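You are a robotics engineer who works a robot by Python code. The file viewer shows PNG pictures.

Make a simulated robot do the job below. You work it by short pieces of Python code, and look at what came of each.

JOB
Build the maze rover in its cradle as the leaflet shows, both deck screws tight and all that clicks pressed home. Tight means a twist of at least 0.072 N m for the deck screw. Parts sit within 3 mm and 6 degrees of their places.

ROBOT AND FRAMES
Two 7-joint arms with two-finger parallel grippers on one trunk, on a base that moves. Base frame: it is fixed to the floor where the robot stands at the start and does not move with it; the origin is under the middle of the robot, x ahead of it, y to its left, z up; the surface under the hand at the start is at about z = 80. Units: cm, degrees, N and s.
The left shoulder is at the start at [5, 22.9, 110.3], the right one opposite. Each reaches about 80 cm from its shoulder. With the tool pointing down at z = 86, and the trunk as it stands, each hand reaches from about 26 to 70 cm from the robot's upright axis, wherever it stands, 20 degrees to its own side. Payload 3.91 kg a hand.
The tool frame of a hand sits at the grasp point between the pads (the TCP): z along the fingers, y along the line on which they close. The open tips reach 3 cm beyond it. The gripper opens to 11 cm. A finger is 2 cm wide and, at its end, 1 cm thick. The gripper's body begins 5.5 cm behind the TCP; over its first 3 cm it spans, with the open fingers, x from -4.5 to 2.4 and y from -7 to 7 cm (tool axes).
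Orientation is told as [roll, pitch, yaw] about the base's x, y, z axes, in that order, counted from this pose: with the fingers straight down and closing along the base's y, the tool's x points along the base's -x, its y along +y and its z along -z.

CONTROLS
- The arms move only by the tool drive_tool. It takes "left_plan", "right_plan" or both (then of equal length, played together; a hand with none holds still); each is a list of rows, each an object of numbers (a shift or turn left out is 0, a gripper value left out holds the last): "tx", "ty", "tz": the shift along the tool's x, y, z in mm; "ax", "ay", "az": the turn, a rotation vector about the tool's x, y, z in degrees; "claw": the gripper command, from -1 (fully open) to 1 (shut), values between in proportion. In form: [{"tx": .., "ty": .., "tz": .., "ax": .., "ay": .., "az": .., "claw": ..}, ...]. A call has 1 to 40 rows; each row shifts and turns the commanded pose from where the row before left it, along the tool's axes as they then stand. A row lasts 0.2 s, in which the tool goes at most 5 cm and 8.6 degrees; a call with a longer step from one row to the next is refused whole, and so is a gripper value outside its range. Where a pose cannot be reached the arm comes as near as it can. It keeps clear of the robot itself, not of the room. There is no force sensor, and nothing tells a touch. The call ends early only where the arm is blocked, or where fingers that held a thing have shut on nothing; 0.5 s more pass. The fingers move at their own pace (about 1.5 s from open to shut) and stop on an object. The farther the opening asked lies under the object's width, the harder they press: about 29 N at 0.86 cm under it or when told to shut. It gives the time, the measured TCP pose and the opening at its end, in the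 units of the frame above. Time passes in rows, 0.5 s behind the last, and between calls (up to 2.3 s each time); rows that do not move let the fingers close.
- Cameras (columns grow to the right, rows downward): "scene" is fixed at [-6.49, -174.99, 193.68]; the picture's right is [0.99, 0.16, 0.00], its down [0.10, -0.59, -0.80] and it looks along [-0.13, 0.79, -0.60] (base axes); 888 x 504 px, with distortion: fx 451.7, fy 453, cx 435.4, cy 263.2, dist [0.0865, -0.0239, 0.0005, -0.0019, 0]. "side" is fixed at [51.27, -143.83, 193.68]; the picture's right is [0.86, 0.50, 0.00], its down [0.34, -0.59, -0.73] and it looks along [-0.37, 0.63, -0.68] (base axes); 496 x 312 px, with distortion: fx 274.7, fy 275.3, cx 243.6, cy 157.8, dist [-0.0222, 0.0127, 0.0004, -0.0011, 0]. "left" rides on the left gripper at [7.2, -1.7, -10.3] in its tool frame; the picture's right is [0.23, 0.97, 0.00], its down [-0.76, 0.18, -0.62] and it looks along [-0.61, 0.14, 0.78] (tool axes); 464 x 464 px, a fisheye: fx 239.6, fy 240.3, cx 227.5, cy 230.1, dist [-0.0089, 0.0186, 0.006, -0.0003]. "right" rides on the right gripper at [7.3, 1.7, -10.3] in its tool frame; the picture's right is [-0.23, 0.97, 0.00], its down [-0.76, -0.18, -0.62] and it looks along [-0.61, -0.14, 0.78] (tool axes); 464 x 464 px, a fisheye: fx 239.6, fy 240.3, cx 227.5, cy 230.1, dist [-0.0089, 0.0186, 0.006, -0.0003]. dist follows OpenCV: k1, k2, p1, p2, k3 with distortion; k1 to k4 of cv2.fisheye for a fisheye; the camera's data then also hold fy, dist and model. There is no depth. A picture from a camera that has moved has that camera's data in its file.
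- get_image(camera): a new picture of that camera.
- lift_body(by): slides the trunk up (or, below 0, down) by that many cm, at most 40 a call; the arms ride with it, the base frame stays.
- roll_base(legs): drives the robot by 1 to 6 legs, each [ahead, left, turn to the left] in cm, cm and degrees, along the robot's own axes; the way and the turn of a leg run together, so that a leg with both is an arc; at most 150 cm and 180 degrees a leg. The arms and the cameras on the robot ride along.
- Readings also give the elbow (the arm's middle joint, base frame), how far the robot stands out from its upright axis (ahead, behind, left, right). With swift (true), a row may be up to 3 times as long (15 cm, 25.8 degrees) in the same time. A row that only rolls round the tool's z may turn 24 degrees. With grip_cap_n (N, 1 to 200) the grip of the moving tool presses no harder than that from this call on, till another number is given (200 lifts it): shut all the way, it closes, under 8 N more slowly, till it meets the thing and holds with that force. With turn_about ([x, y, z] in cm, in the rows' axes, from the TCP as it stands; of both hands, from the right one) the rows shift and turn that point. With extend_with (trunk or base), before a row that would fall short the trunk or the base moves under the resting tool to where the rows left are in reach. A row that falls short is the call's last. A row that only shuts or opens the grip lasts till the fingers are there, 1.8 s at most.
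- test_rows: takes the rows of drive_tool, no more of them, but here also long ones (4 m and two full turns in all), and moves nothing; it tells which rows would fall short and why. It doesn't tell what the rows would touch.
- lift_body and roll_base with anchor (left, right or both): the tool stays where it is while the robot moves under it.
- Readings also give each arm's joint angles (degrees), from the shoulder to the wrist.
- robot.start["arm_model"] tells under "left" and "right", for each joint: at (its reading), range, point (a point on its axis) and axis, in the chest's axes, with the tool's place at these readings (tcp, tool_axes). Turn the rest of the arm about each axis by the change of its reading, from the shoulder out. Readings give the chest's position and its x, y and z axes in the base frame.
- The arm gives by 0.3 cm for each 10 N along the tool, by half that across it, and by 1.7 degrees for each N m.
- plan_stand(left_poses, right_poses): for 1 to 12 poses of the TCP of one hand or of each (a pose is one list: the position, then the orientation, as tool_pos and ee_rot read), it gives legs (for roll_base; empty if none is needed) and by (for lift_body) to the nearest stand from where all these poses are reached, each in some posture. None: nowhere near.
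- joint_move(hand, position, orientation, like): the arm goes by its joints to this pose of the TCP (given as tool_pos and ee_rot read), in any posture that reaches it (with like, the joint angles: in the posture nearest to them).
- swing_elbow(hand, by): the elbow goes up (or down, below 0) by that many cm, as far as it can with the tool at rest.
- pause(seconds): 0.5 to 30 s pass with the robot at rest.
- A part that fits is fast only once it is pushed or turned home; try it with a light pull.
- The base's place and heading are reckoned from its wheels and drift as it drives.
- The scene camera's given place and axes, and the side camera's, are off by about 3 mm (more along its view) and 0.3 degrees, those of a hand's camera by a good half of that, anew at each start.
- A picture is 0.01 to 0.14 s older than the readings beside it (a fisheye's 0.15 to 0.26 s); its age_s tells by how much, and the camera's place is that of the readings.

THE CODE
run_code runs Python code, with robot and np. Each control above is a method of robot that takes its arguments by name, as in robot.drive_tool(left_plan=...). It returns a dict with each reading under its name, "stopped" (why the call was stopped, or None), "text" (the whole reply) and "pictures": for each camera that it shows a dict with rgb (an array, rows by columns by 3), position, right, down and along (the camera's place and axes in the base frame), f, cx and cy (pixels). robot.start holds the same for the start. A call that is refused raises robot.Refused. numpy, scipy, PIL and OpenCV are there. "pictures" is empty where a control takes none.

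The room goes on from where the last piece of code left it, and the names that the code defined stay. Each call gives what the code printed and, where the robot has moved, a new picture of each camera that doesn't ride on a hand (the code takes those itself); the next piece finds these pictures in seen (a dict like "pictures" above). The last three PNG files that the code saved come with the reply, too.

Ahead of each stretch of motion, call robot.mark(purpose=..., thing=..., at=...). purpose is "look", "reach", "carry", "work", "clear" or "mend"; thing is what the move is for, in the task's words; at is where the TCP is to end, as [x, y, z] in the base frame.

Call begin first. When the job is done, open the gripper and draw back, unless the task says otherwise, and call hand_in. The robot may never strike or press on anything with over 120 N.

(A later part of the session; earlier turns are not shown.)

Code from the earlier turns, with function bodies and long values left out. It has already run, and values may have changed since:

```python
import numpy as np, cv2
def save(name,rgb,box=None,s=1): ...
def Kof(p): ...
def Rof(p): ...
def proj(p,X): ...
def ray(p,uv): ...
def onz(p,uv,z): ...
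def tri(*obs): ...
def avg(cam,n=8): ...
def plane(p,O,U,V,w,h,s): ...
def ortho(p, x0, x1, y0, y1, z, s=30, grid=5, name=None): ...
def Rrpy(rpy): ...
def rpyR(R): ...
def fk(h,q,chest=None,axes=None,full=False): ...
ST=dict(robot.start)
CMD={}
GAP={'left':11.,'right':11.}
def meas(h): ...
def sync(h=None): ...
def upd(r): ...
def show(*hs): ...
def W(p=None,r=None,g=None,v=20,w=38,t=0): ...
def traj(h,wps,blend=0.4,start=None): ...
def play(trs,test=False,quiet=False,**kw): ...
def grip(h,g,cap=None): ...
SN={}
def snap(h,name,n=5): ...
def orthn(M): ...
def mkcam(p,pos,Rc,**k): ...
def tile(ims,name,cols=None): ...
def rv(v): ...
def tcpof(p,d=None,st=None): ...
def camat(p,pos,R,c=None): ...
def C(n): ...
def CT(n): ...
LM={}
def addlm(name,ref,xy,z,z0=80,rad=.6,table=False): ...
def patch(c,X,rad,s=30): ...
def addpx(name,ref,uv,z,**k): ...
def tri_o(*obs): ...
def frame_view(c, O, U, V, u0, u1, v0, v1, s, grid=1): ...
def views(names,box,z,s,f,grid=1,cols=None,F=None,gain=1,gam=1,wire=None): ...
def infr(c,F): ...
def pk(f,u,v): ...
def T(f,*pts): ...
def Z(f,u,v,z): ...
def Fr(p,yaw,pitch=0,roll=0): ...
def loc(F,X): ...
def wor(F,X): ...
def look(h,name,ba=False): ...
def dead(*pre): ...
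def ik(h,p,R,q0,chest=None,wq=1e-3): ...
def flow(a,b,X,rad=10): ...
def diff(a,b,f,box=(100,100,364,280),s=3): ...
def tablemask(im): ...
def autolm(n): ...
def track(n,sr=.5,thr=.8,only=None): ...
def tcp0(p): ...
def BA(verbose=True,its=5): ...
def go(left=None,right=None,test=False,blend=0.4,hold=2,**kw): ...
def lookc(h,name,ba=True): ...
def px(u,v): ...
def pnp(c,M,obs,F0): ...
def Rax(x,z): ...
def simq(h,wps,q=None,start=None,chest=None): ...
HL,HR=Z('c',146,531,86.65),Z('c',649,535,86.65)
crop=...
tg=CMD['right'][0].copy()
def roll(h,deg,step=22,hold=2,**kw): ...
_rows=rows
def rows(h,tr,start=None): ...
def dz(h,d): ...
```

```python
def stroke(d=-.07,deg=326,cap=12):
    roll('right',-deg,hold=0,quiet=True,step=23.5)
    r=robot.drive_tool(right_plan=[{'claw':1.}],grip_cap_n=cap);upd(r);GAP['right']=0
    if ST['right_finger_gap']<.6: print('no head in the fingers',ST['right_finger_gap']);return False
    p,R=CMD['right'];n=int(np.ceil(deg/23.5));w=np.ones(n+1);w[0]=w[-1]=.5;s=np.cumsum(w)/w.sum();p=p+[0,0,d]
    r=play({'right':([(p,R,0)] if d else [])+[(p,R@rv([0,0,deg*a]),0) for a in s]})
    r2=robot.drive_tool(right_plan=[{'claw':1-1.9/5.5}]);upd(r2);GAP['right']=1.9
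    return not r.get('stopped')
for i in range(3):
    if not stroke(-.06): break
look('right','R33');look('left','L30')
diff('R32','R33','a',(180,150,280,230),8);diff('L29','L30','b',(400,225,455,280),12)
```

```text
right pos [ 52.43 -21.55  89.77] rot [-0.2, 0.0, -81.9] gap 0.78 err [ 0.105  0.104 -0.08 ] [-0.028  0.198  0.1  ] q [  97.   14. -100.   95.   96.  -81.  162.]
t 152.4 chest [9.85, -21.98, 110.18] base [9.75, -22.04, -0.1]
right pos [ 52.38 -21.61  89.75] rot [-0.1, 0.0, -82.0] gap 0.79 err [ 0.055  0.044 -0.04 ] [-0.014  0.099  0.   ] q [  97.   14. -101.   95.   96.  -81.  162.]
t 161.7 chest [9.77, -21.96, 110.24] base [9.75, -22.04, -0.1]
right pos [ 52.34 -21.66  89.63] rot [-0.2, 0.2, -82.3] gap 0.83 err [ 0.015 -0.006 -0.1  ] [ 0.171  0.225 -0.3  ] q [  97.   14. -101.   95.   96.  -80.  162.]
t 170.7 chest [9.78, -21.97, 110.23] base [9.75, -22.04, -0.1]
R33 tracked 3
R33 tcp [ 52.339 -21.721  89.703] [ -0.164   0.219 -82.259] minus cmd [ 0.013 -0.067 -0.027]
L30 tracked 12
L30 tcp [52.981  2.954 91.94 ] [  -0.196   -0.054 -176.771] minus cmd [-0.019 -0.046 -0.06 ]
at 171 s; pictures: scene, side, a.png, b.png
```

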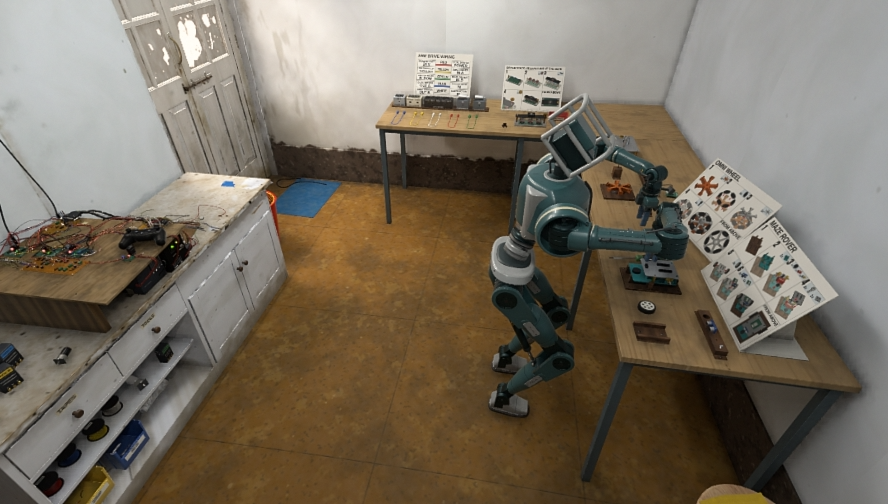

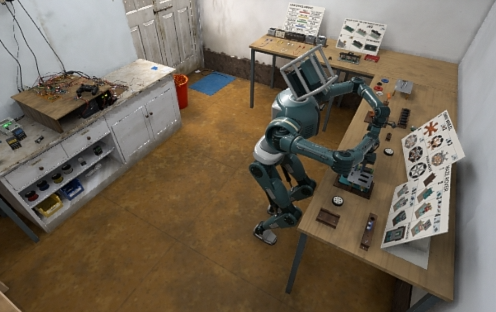

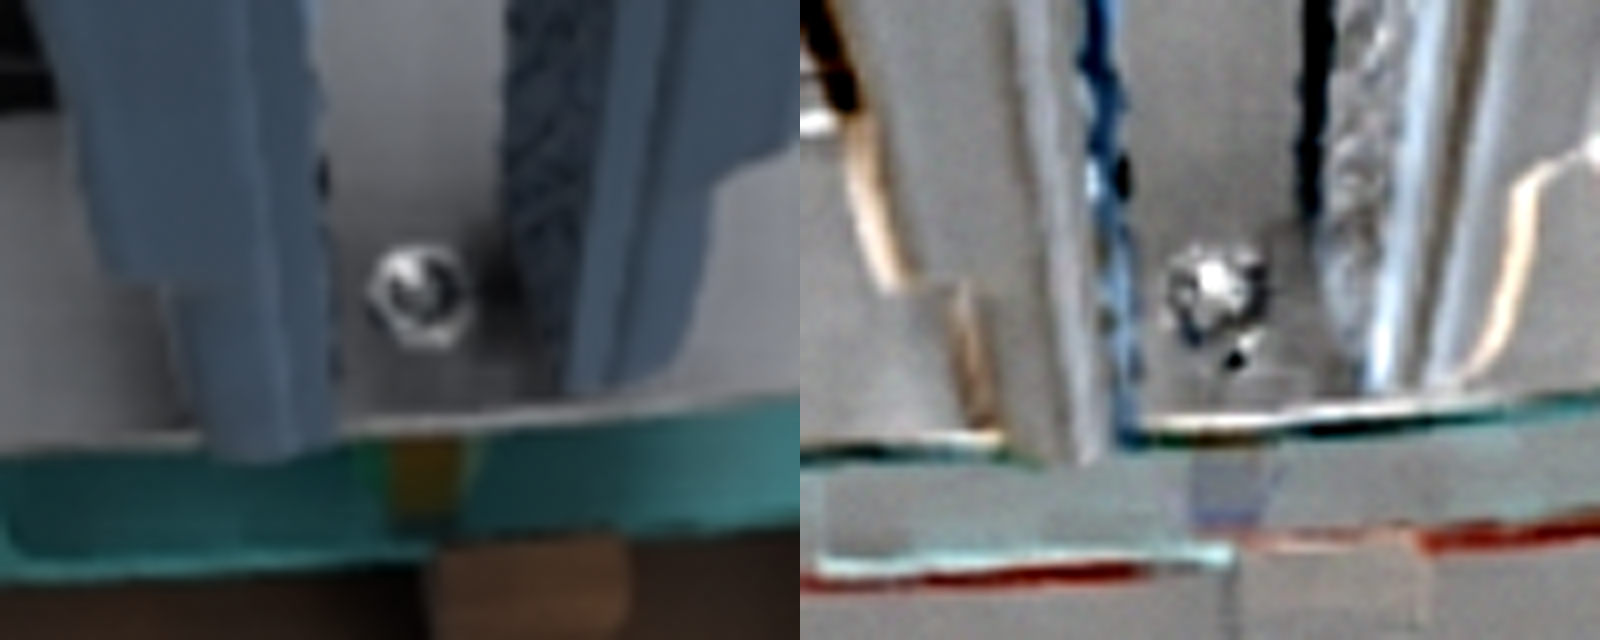

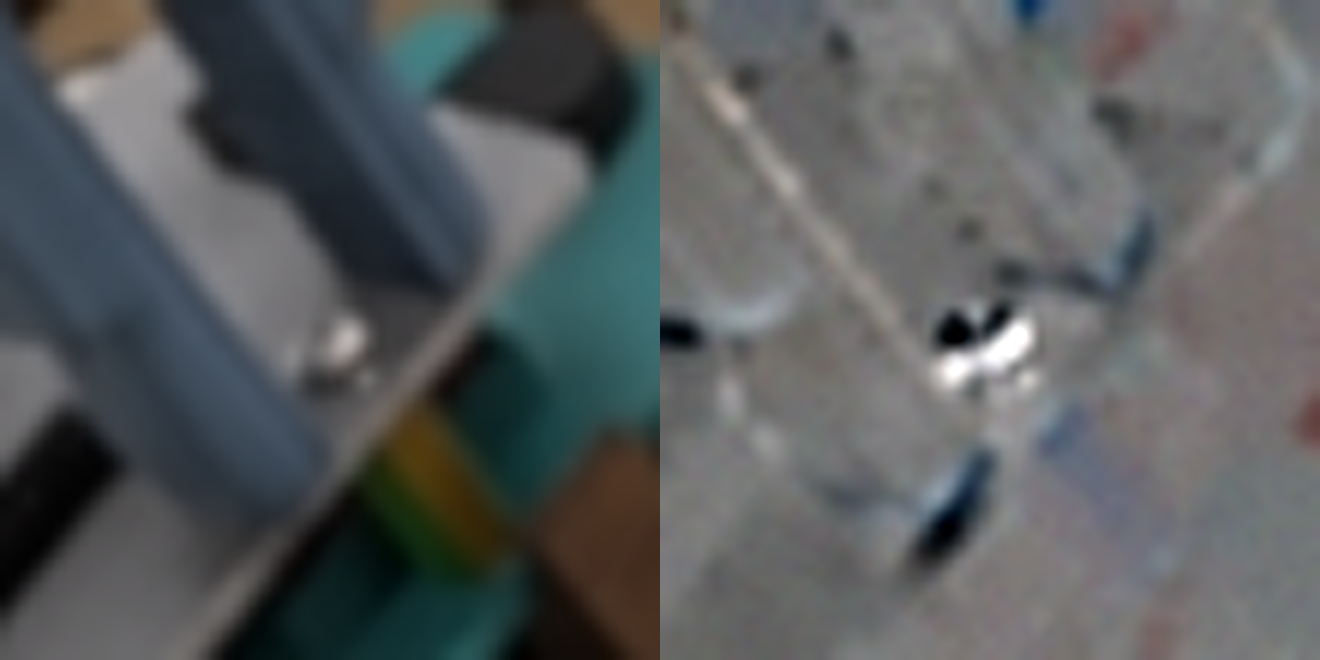

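```python
stroke(0);upd(robot.pause(seconds=.5))
look('right','R34');look('left','L31')
robot.mark(purpose='reach',thing='deck screw',at=[66.58,-60.27,86])
go(right=[W([tg[0],tg[1],92.5],[0,0,-75],v=8),W([58,-38,93],[0,0,5],g=2.4),W([66.3,-59.5,91],[0,0,84]),W([66.58,-60.25,87.6],[0,0,90],v=8)])
look('right','R35',True);look('left','L32')
tile([crop('R33',(228,192),20,12),crop('R34',(228,192),20,12),crop('L32',(426,249),20,12)],'a.png')
views(['R35','R24'],(64.5,68.5,-62.5,-56.5),83.26,85,'b',gam=.7)
```

```text
right pos [ 52.28 -21.62  89.77] rot [-0.2, -0.2, -82.2] gap 0.78 err [-0.045  0.034  0.04 ] [-0.226  0.171 -0.2  ] q [  96.   14. -100.   95.   95.  -81.  162.]
t 179.6 chest [9.84, -22.02, 110.33] base [9.75, -22.04, -0.1]
R34 tracked 4
R34 tcp [ 52.346 -21.702  89.754] [ -0.166  -0.189 -82.119] minus cmd [ 0.021 -0.048  0.024]
L31 tracked 12
L31 tcp [52.981  2.954 91.936] [  -0.197   -0.059 -176.771] minus cmd [-0.019 -0.046 -0.064]
right pos [ 66.44 -60.22  87.54] rot [0.4, -0.1, 90.0] gap 2.39 err [-0.14  0.03 -0.06] [0.1 0.4 0. ] q [ 89.  47. -96.  62.  93. -84. -75.]
t 187.2 chest [9.83, -22.0, 110.32] base [9.75, -22.04, -0.1]
R35 tracked 4
R35 4 med 0.24 BA-cmd [-0.006 -0.036 -0.031] [-0.013 -0.019  0.006] []
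R35 tcp [ 66.574 -60.286  87.569] [ 0.327 -0.068 90.05 ] minus cmd [-0.006 -0.036 -0.031]
L32 tracked 13
L32 tcp [52.981  2.954 91.936] [  -0.196   -0.057 -176.771] minus cmd [-0.019 -0.046 -0.064]
at 187 s; pictures: scene, side, a.png, b.png
```

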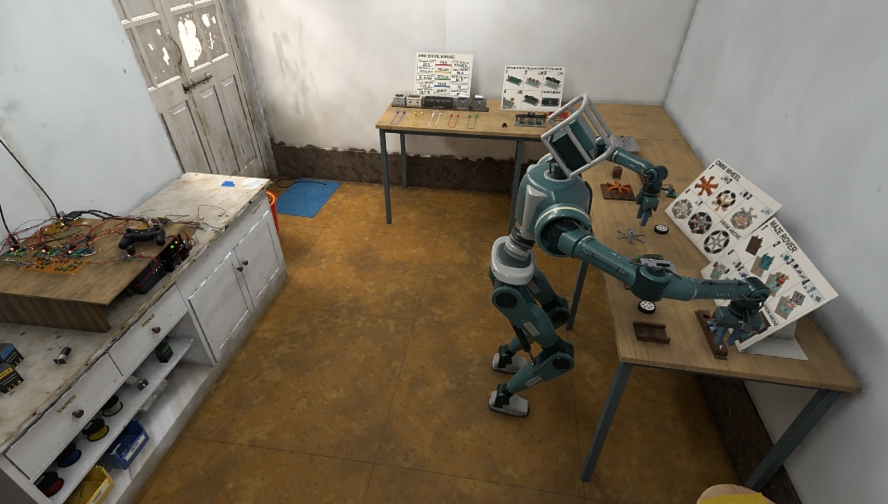

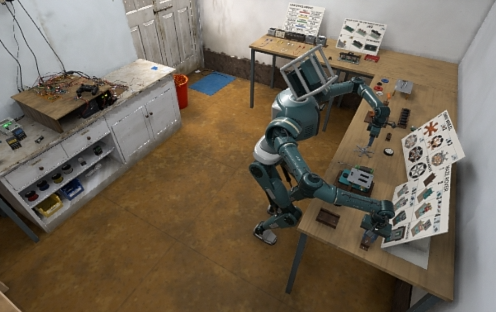

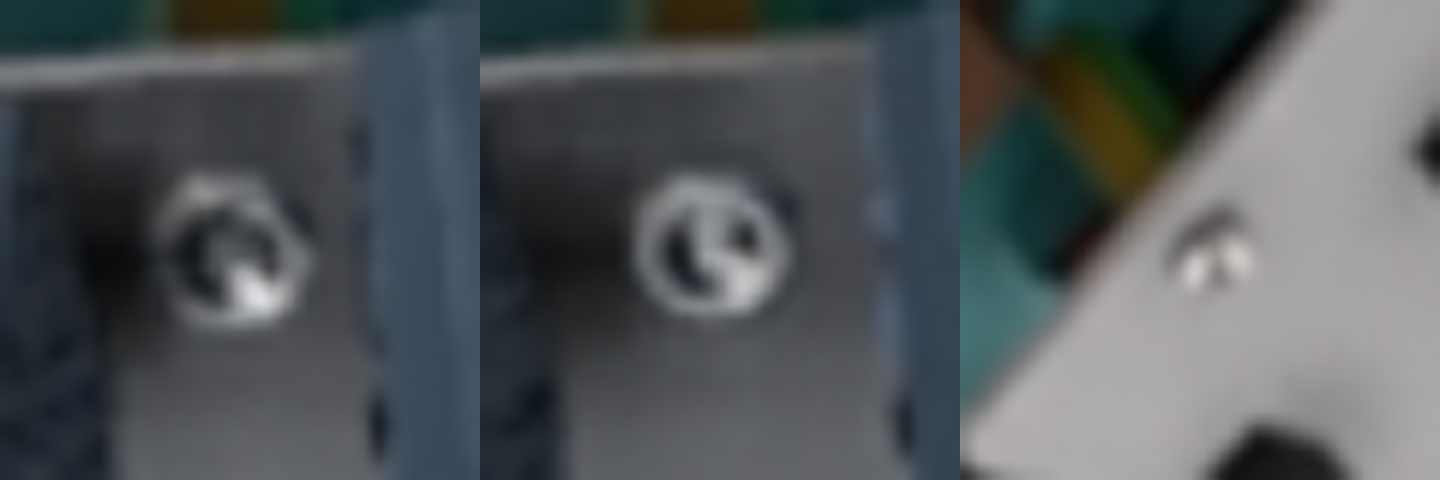

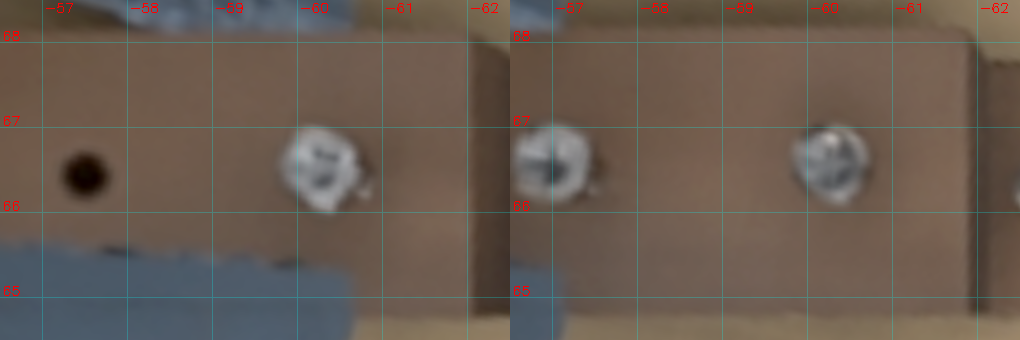

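```python
dead('dhL')
go(right=[W([66.55,-60.24,86.0],v=2.5)],hold=0,quiet=True)
grip('right',0,cap=15);look('right','R36')
robot.mark(purpose='carry',thing='deck screw',at=[HR[0],HR[1],90.1])
wr=[W([66.55,-60.24,88],v=4),W([65,-56,92.5],[0,0,110],v=14),W([HR[0]-.05,HR[1]-1,93],[0,0,222],v=18),W([HR[0]-.05,HR[1],92.5],[0,0,225],v=6),W([HR[0]-.05,HR[1],91.6],v=4)]
r=go(right=wr,test=True)
if 'every' in r['text']:
    go(right=wr);look('left','L33');look('right','R37',True)
    tile([crop('R36',(228,185),25),crop('R37',(228,185),25),crop('L33',(438,260),25)],'a.png')
    save('b.png',SN['R37']['rgb'],None,2)
```

```text
right pos [ 66.65 -60.29  85.95] rot [0.3, -0.1, 90.0] gap 0.78 err [ 0.1  -0.05 -0.05] [0.1 0.3 0. ] q [ 88.  47. -96.  62.  92. -82. -75.]
t 190.0 chest [9.83, -22.0, 110.32] base [9.75, -22.04, -0.1]
R36 tracked 2
R36 tcp [ 66.592 -60.301  86.011] [ 0.298 -0.1   89.973] minus cmd [ 0.042 -0.061  0.011]
27 rows: every row is in reach
right pos [ 52.3  -30.81  91.42] rot [-0.3, 0.0, -135.2] gap 0.77 err [ 0.048  0.038 -0.18 ] [ 0.213  0.212 -0.2  ] q [  94.   31.  -94.  106.   93.  -87. -150.]
t 195.5 chest [9.83, -22.0, 110.33] base [9.75, -22.04, -0.1]
L33 tracked 13
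L33 tcp [52.981  2.95  91.936] [  -0.197   -0.059 -176.774] minus cmd [-0.019 -0.05  -0.064]
R37 tracked 7
R37 7 med 0.13 BA-cmd [ 0.017 -0.093 -0.062] [-0.045 -0.022  0.013] [('aR4_3', 1.1)]
R37 tcp [ 52.269 -30.941  91.538] [  -0.181    0.022 -135.212] minus cmd [ 0.017 -0.093 -0.062]
at 196 s; pictures: scene, side, a.png, b.png
```

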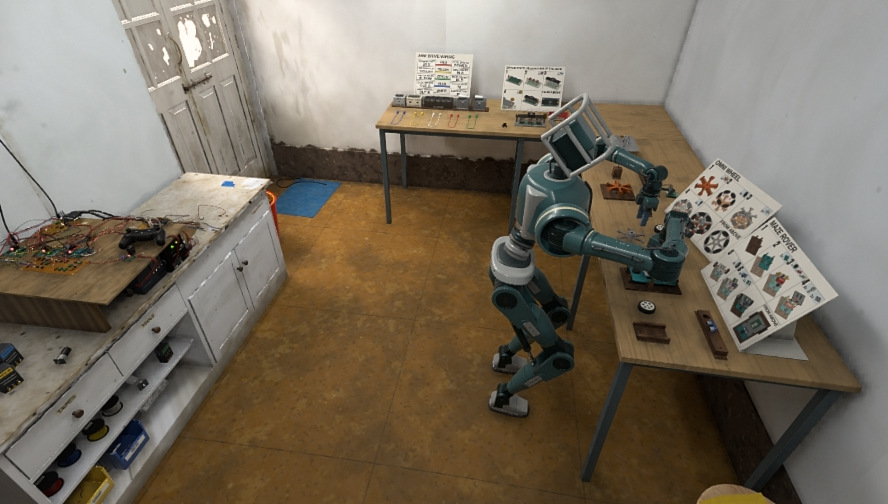

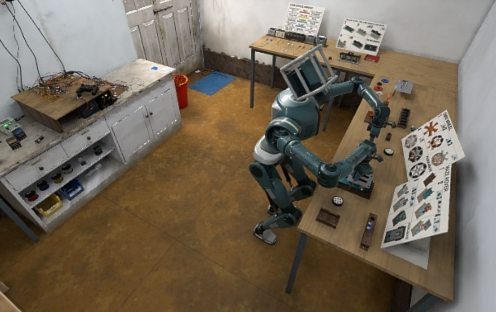

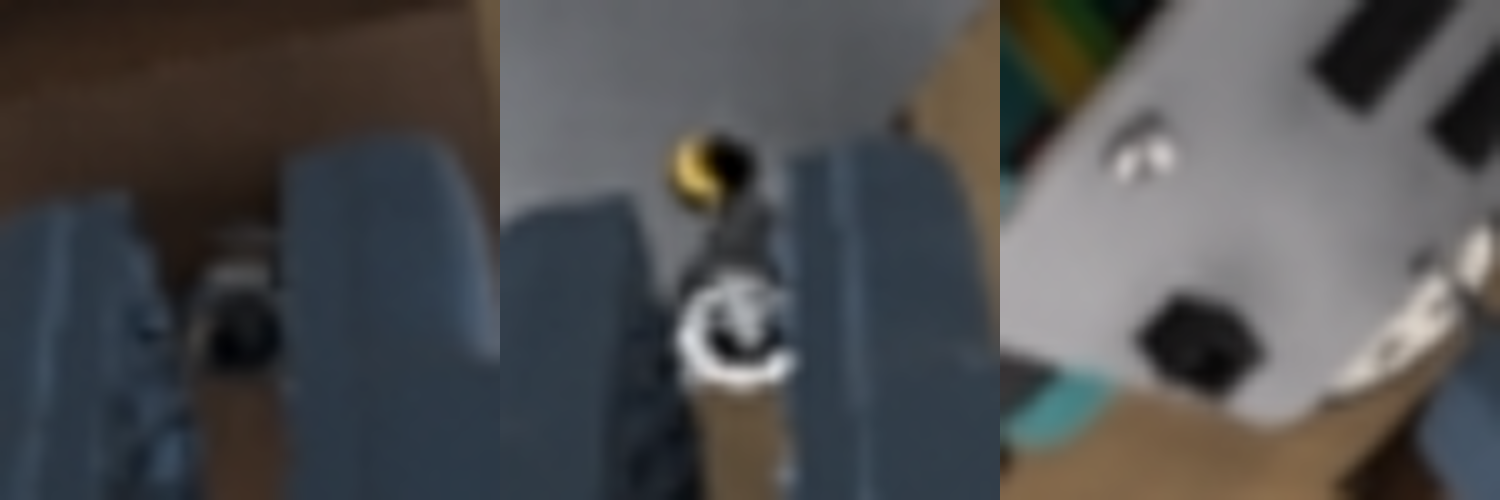

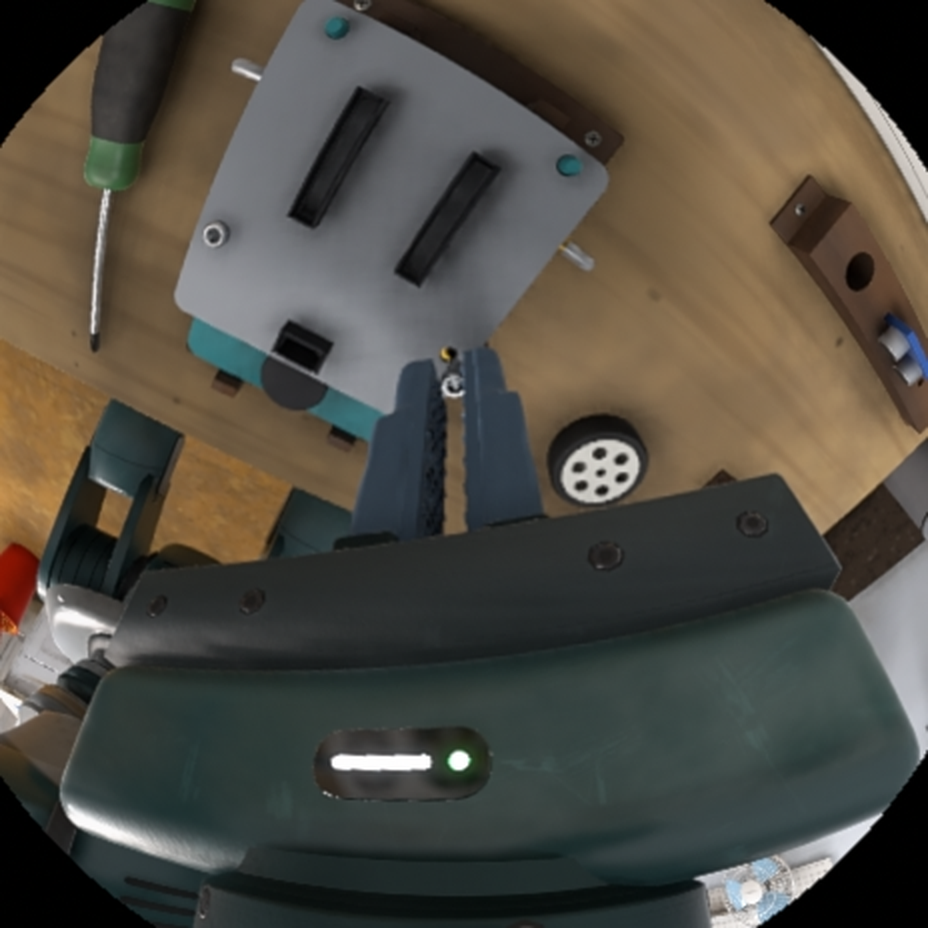

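```python
dead('dhR');LM['dhR']['obs'].pop('R37',None);BA(['R37'],3)
cr=C('R37');p,R=tcpof('R37')
print('deck hole',onz(cr,(223.7,176.6),86.68),'tip',onz(cr,(226.6,182.2),p[2]-4.13),'head',onz(cr,(226.4,192.6),p[2]-2.66),'axis',p+R@[0,0,4.1])
views(['R37'],(51.3,53.3,-31.8,-29.8),86.35,350,'a',grid=.5)
views(['R37','R26'],(44,63,-34,-18.5),86.68,48,'b')
```

```text
R37 7 med 0.15 BA-cmd [ 0.015 -0.097 -0.064] [-0.043 -0.022  0.01 ] []
deck hole [ 52.196 -30.714  86.68 ] tip [ 52.25  -30.925  87.406] head [ 52.281 -30.906  88.876] axis [ 52.26  -30.934  87.437]
at 196 s; pictures: a.png, b.png
```

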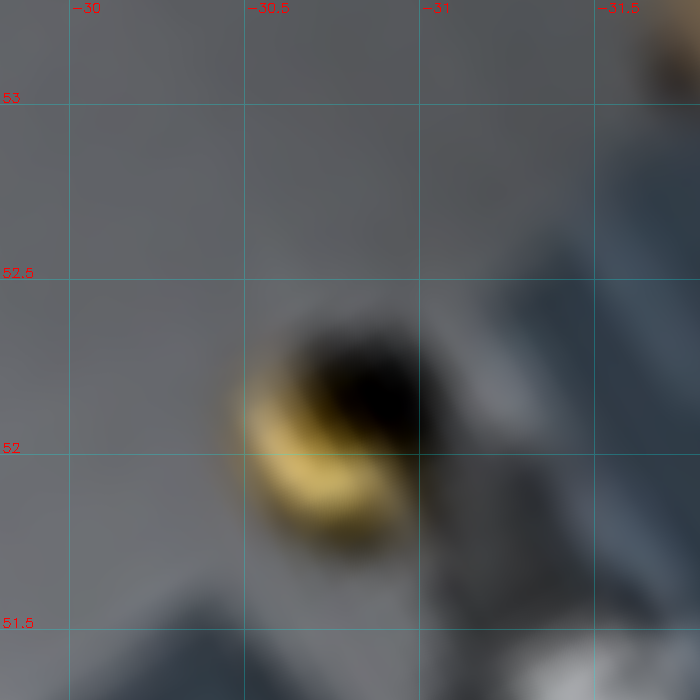

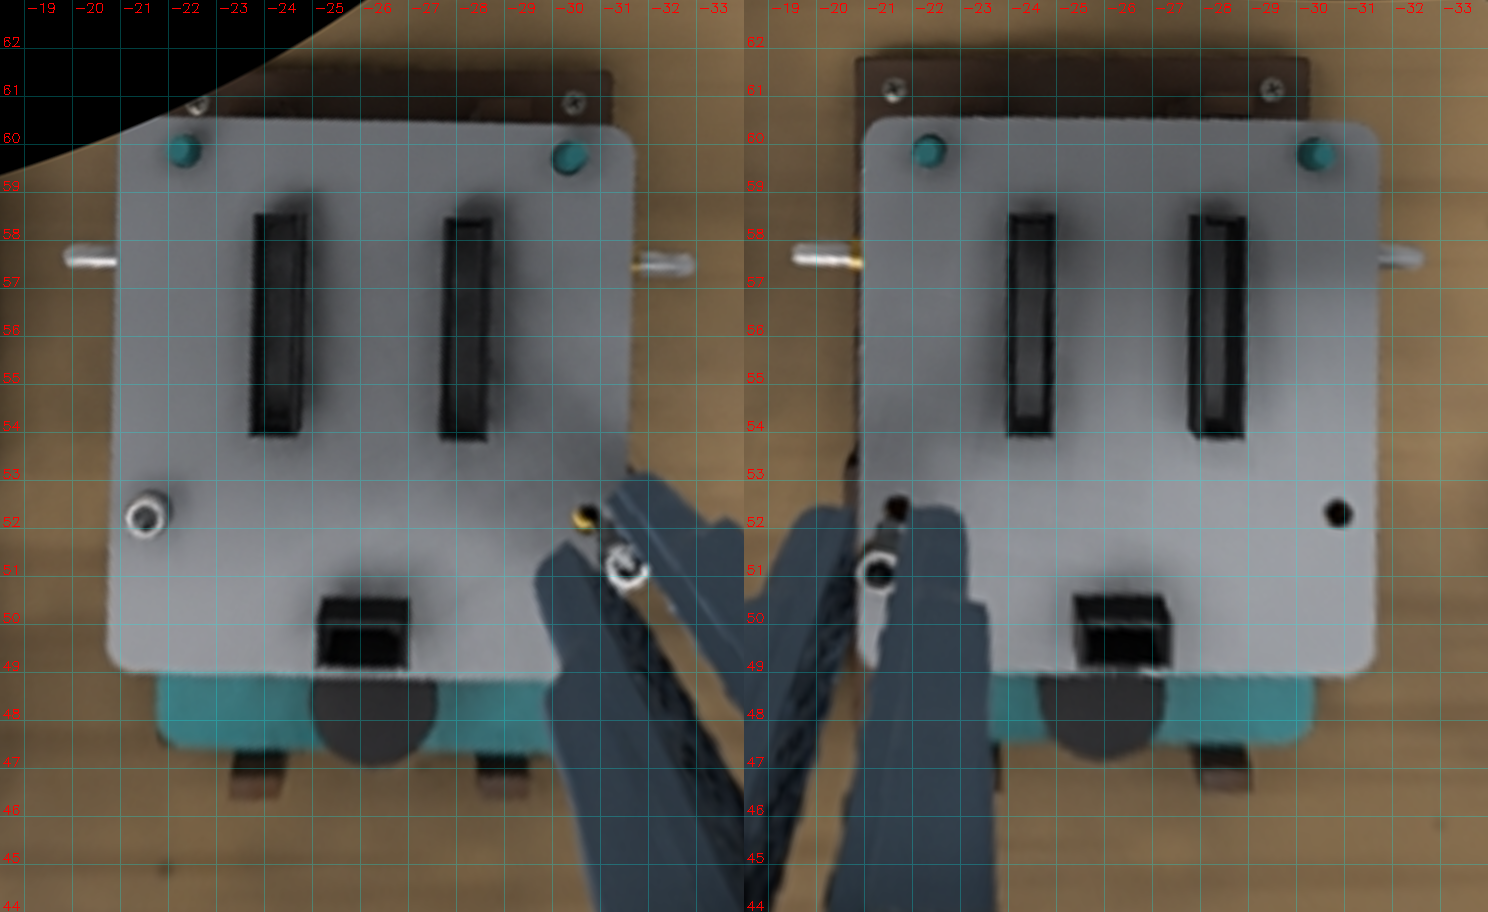

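```python
tg=CMD['right'][0].copy();tg[:2]+=[-.04,.17]
robot.mark(purpose='work',thing='deck screw',at=[tg[0],tg[1]-.06,90.1])
go(right=[W([tg[0],tg[1],91.2],v=1.5),W([tg[0],tg[1],90.68],v=1.2),W([tg[0],tg[1]-.06,90.58],v=.3),W([tg[0],tg[1]-.06,90.3],v=.8)]);tg[1]-=.06;lookc('right','R38')
tile([crop('R37',(228,185),30,8),crop('R38',(228,185),30,8),crop('R27',(228,185),30,8)],'a.png')
```

```text
right pos [ 52.18 -30.88  90.15] rot [-0.2, 0.0, -135.3] gap 0.77 err [-0.032 -0.142 -0.15 ] [ 0.142  0.141 -0.3  ] q [  92.   31.  -95.  106.   91.  -86. -150.]
t 198.0 chest [9.83, -22.0, 110.33] base [9.75, -22.04, -0.1]
R38 7 med 0.47 BA-cmd [ 0.015 -0.167  0.03 ] [ 0.037 -0.054 -0.133] [('aR4_4', 1.3)]
R38 tcp [ 52.228 -30.905  90.33 ] [  -0.212    0.096 -135.364]
at 198 s; pictures: scene, side, a.png
```

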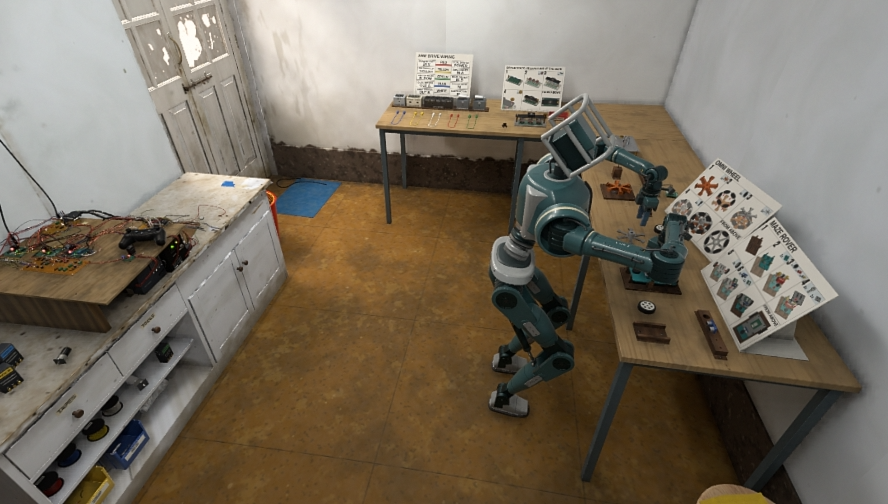

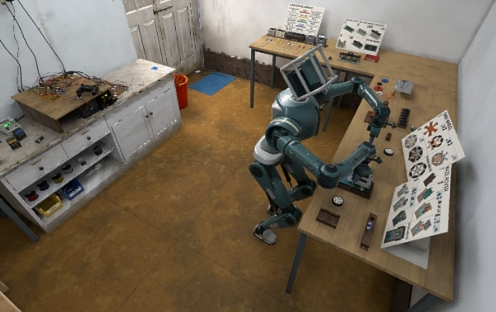

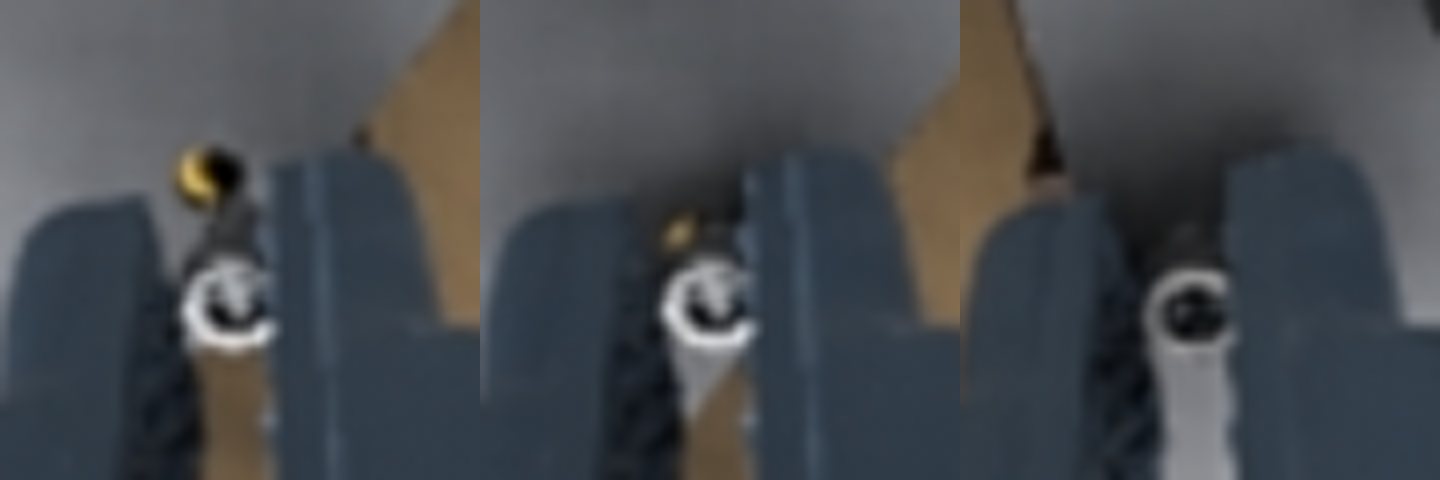

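```python
tg[1]-=.04
go(right=[W([tg[0],tg[1],89.95],v=.8)]);lookc('right','R39')
print(*flow('R38','R39',[52.3,-21.65,87],6),*flow('R38','R39',[50.2,-26.2,87],8))
if tcpof('R39')[0][2]<90.25:
    roll('right',312,step=23.5);lookc('right','R40');look('left','L34')
    go(right=[W([tg[0],tg[1],90.33],v=1.5)]);lookc('right','R41');look('left','L35')
    diff('R40','R41','a',(100,100,364,280));diff('L34','L35','b',(350,140,464,310),5)
tile([crop(n,(228,185),30,8) for n in ['R38','R39','R40'] if n in SN],'c.png')
```

```text
right pos [ 52.17 -30.81  90.31] rot [-0.2, 0.1, -135.3] gap 0.77 err [-0.042 -0.032  0.36 ] [ 0.212  0.07  -0.3  ] q [  92.   31.  -95.  106.   91.  -86. -150.]
t 199.5 chest [9.79, -22.0, 110.34] base [9.75, -22.04, -0.1]
R39 7 med 0.32 BA-cmd [ 0.01  -0.123  0.27 ] [ 0.005 -0.04  -0.101] [('aR4_3', 3.3)]
R39 tcp [ 52.222 -30.901  90.22 ] [  -0.148    0.184 -135.344]
moved px [-0.919  0.494] if still [-0.871  0.407] moved px [-2.384 -0.016] if still [-0.56   0.737]
right pos [ 52.13 -30.79  90.12] rot [0.0, 0.1, -87.0] gap 0.77 err [-0.082 -0.012  0.17 ] [ 0.1    0.005 -0.   ] q [ 94.  31. -97. 106.  92. -84. 162.]
t 203.0 chest [9.87, -21.97, 110.1] base [9.75, -22.04, -0.1]
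R40 7 med 0.32 BA-cmd [ 0.085 -0.168  0.118] [-0.018  0.085  0.118] []
R40 tcp [ 52.297 -30.946  90.068] [ -0.081   0.091 -86.841]
L34 tracked 12
L34 tcp [52.978  2.962 91.944] [  -0.189   -0.047 -176.768] minus cmd [-0.022 -0.038 -0.056]
right pos [ 52.2  -30.95  90.19] rot [0.0, 0.0, -86.9] gap 0.77 err [-0.012 -0.172 -0.14 ] [0.  0.  0.1] q [ 94.  31. -97. 106.  92. -84. 162.]
t 204.3 chest [9.9, -21.98, 110.1] base [9.75, -22.04, -0.1]
R41 9 med 0.54 BA-cmd [ 0.019 -0.135 -0.192] [-0.025  0.038 -0.048] [('aR11_0', 3.3), ('aR6_0', 1.4)]
R41 tcp [ 52.231 -30.913  90.138] [ -0.01    0.044 -86.918]
L35 tracked 12
L35 tcp [52.989  2.954 91.936] [  -0.194   -0.063 -176.773] minus cmd [-0.011 -0.046 -0.064]
at 204 s; pictures: scene, side, a.png, b.png, c.png
```

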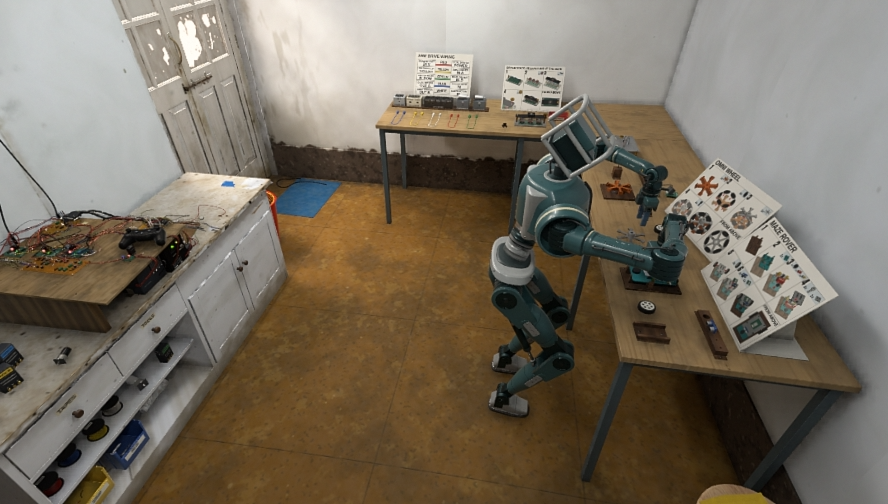

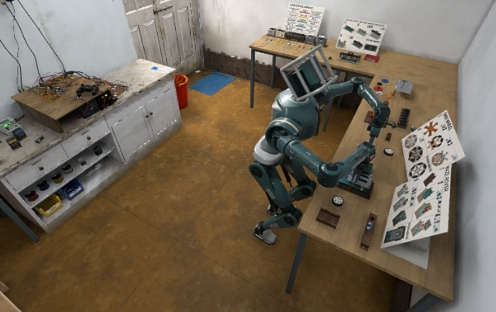

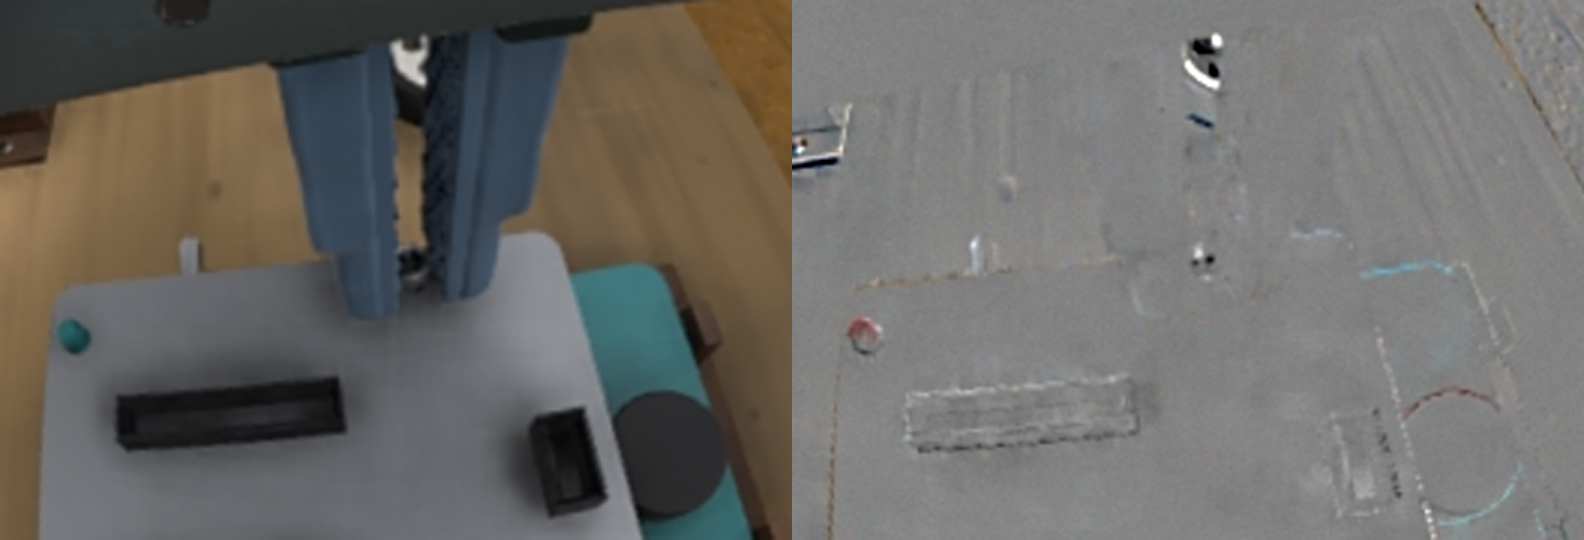

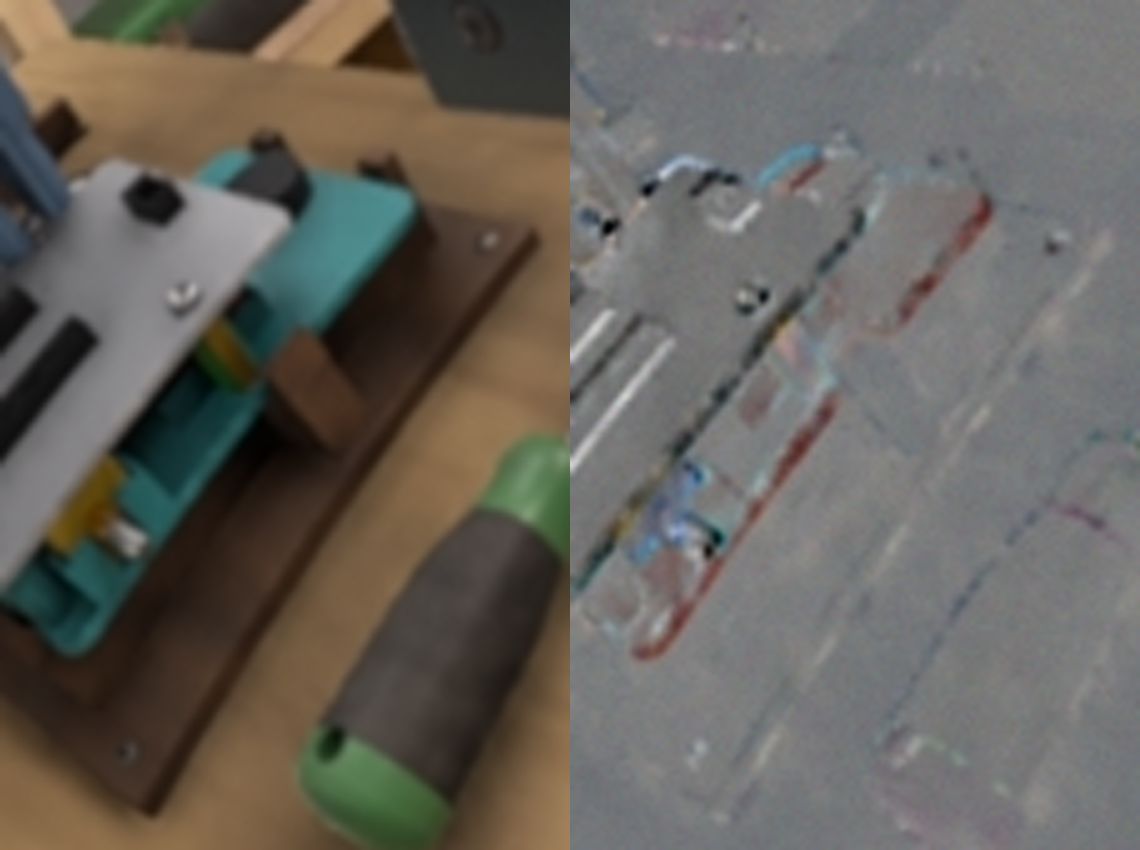

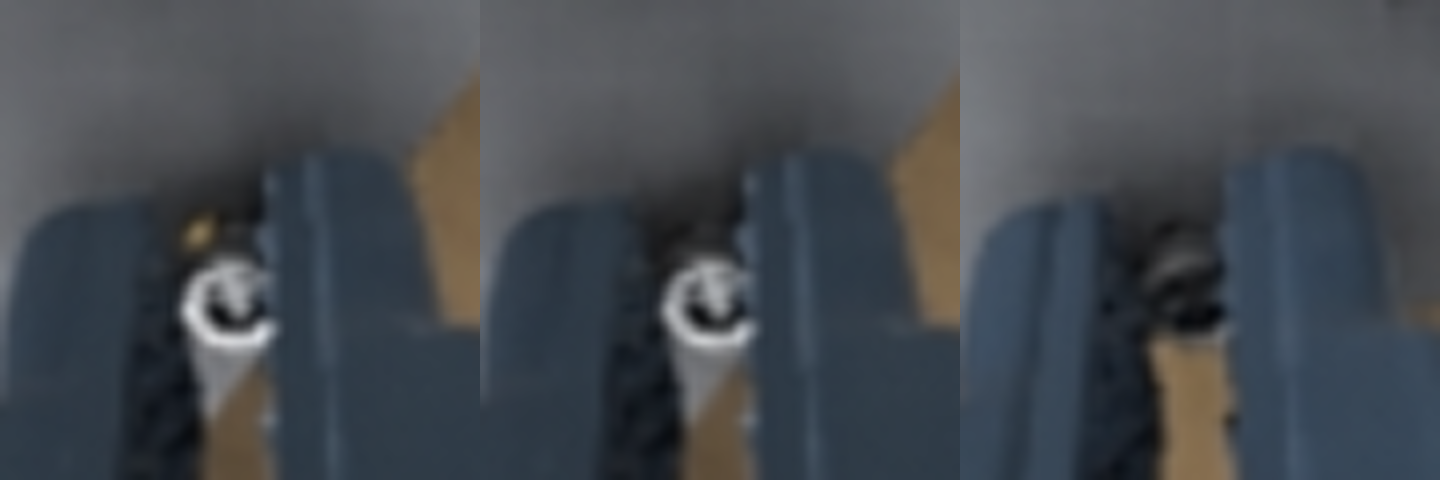

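```python
go(right=[W([tg[0],tg[1],90.05],v=1.5)],hold=0,quiet=True)
grip('right',1.9);look('right','R42')
for d in (-.1,-.08,-.07,-.06,0):
    if not stroke(d): break
upd(robot.pause(seconds=.5));look('right','R43');look('left','L36')
tile([crop('R42',(228,192),20,12),crop('R43',(228,192),20,12),crop('L36',(436,257),20,12)],'a.png')
views(['R29','R26','R37','L21'],(39,62,-17,-9),81.4,45,'b')
```

```text
right pos [ 52.27 -30.87  89.94] rot [0.0, 0.0, -86.9] gap 1.91 err [ 0.058 -0.092 -0.11 ] [0.  0.  0.1] q [ 94.  31. -97. 106.  92. -84. 162.]
t 205.6 chest [9.88, -21.99, 110.1] base [9.75, -22.04, -0.1]
R42 tracked 7
R42 tcp [ 52.251 -30.86   90.007] [  0.015   0.033 -86.849] minus cmd [ 0.039 -0.082 -0.043]
right pos [ 52.2  -30.84  89.92] rot [0.0, 0.1, -87.4] gap 0.74 err [-0.012 -0.062 -0.03 ] [ 0.1    0.005 -0.4  ] q [ 93.  31. -96. 106.  92. -85. 162.]
t 213.8 chest [9.9, -21.96, 110.29] base [9.75, -22.04, -0.1]
right pos [ 52.19 -30.73  89.85] rot [0.1, 0.0, -87.2] gap 0.81 err [-0.022  0.048 -0.02 ] [ 0.005 -0.1   -0.2  ] q [ 92.  31. -96. 106.  90. -85. 162.]
t 222.5 chest [9.69, -22.01, 110.67] base [9.76, -22.04, -0.1]
right pos [ 52.3  -30.9   89.72] rot [0.0, -0.1, -87.1] gap 0.8 err [ 0.088 -0.122 -0.08 ] [-0.1   -0.005 -0.1  ] q [ 94.  31. -97. 106.  92. -85. 162.]
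t 231.2 chest [9.81, -22.01, 109.98] base [9.75, -22.04, -0.1]
right pos [ 52.2  -30.81  89.71] rot [-0.2, -0.2, -87.0] gap 0.79 err [-0.012 -0.032 -0.03 ] [-0.21   0.189 -0.   ] q [ 92.  31. -96. 106.  90. -85. 162.]
t 240.2 chest [9.86, -22.08, 110.6] base [9.75, -22.04, -0.1]
right pos [ 52.21 -30.84  89.83] rot [0.1, 0.0, -87.2] gap 0.77 err [-0.002 -0.062  0.09 ] [ 0.005 -0.1   -0.2  ] q [ 93.  31. -97. 106.  91. -84. 162.]
t 248.7 chest [9.81, -22.0, 110.34] base [9.75, -22.04, -0.1]
R43 tracked 7
R43 tcp [ 52.224 -30.855  89.725] [  0.281   0.124 -87.076] minus cmd [ 0.012 -0.077 -0.015]
L36 tracked 13
L36 tcp [52.981  2.952 91.936] [  -0.197   -0.059 -176.774] minus cmd [-0.019 -0.048 -0.064]
at 250 s; pictures: scene, side, a.png, b.png
```

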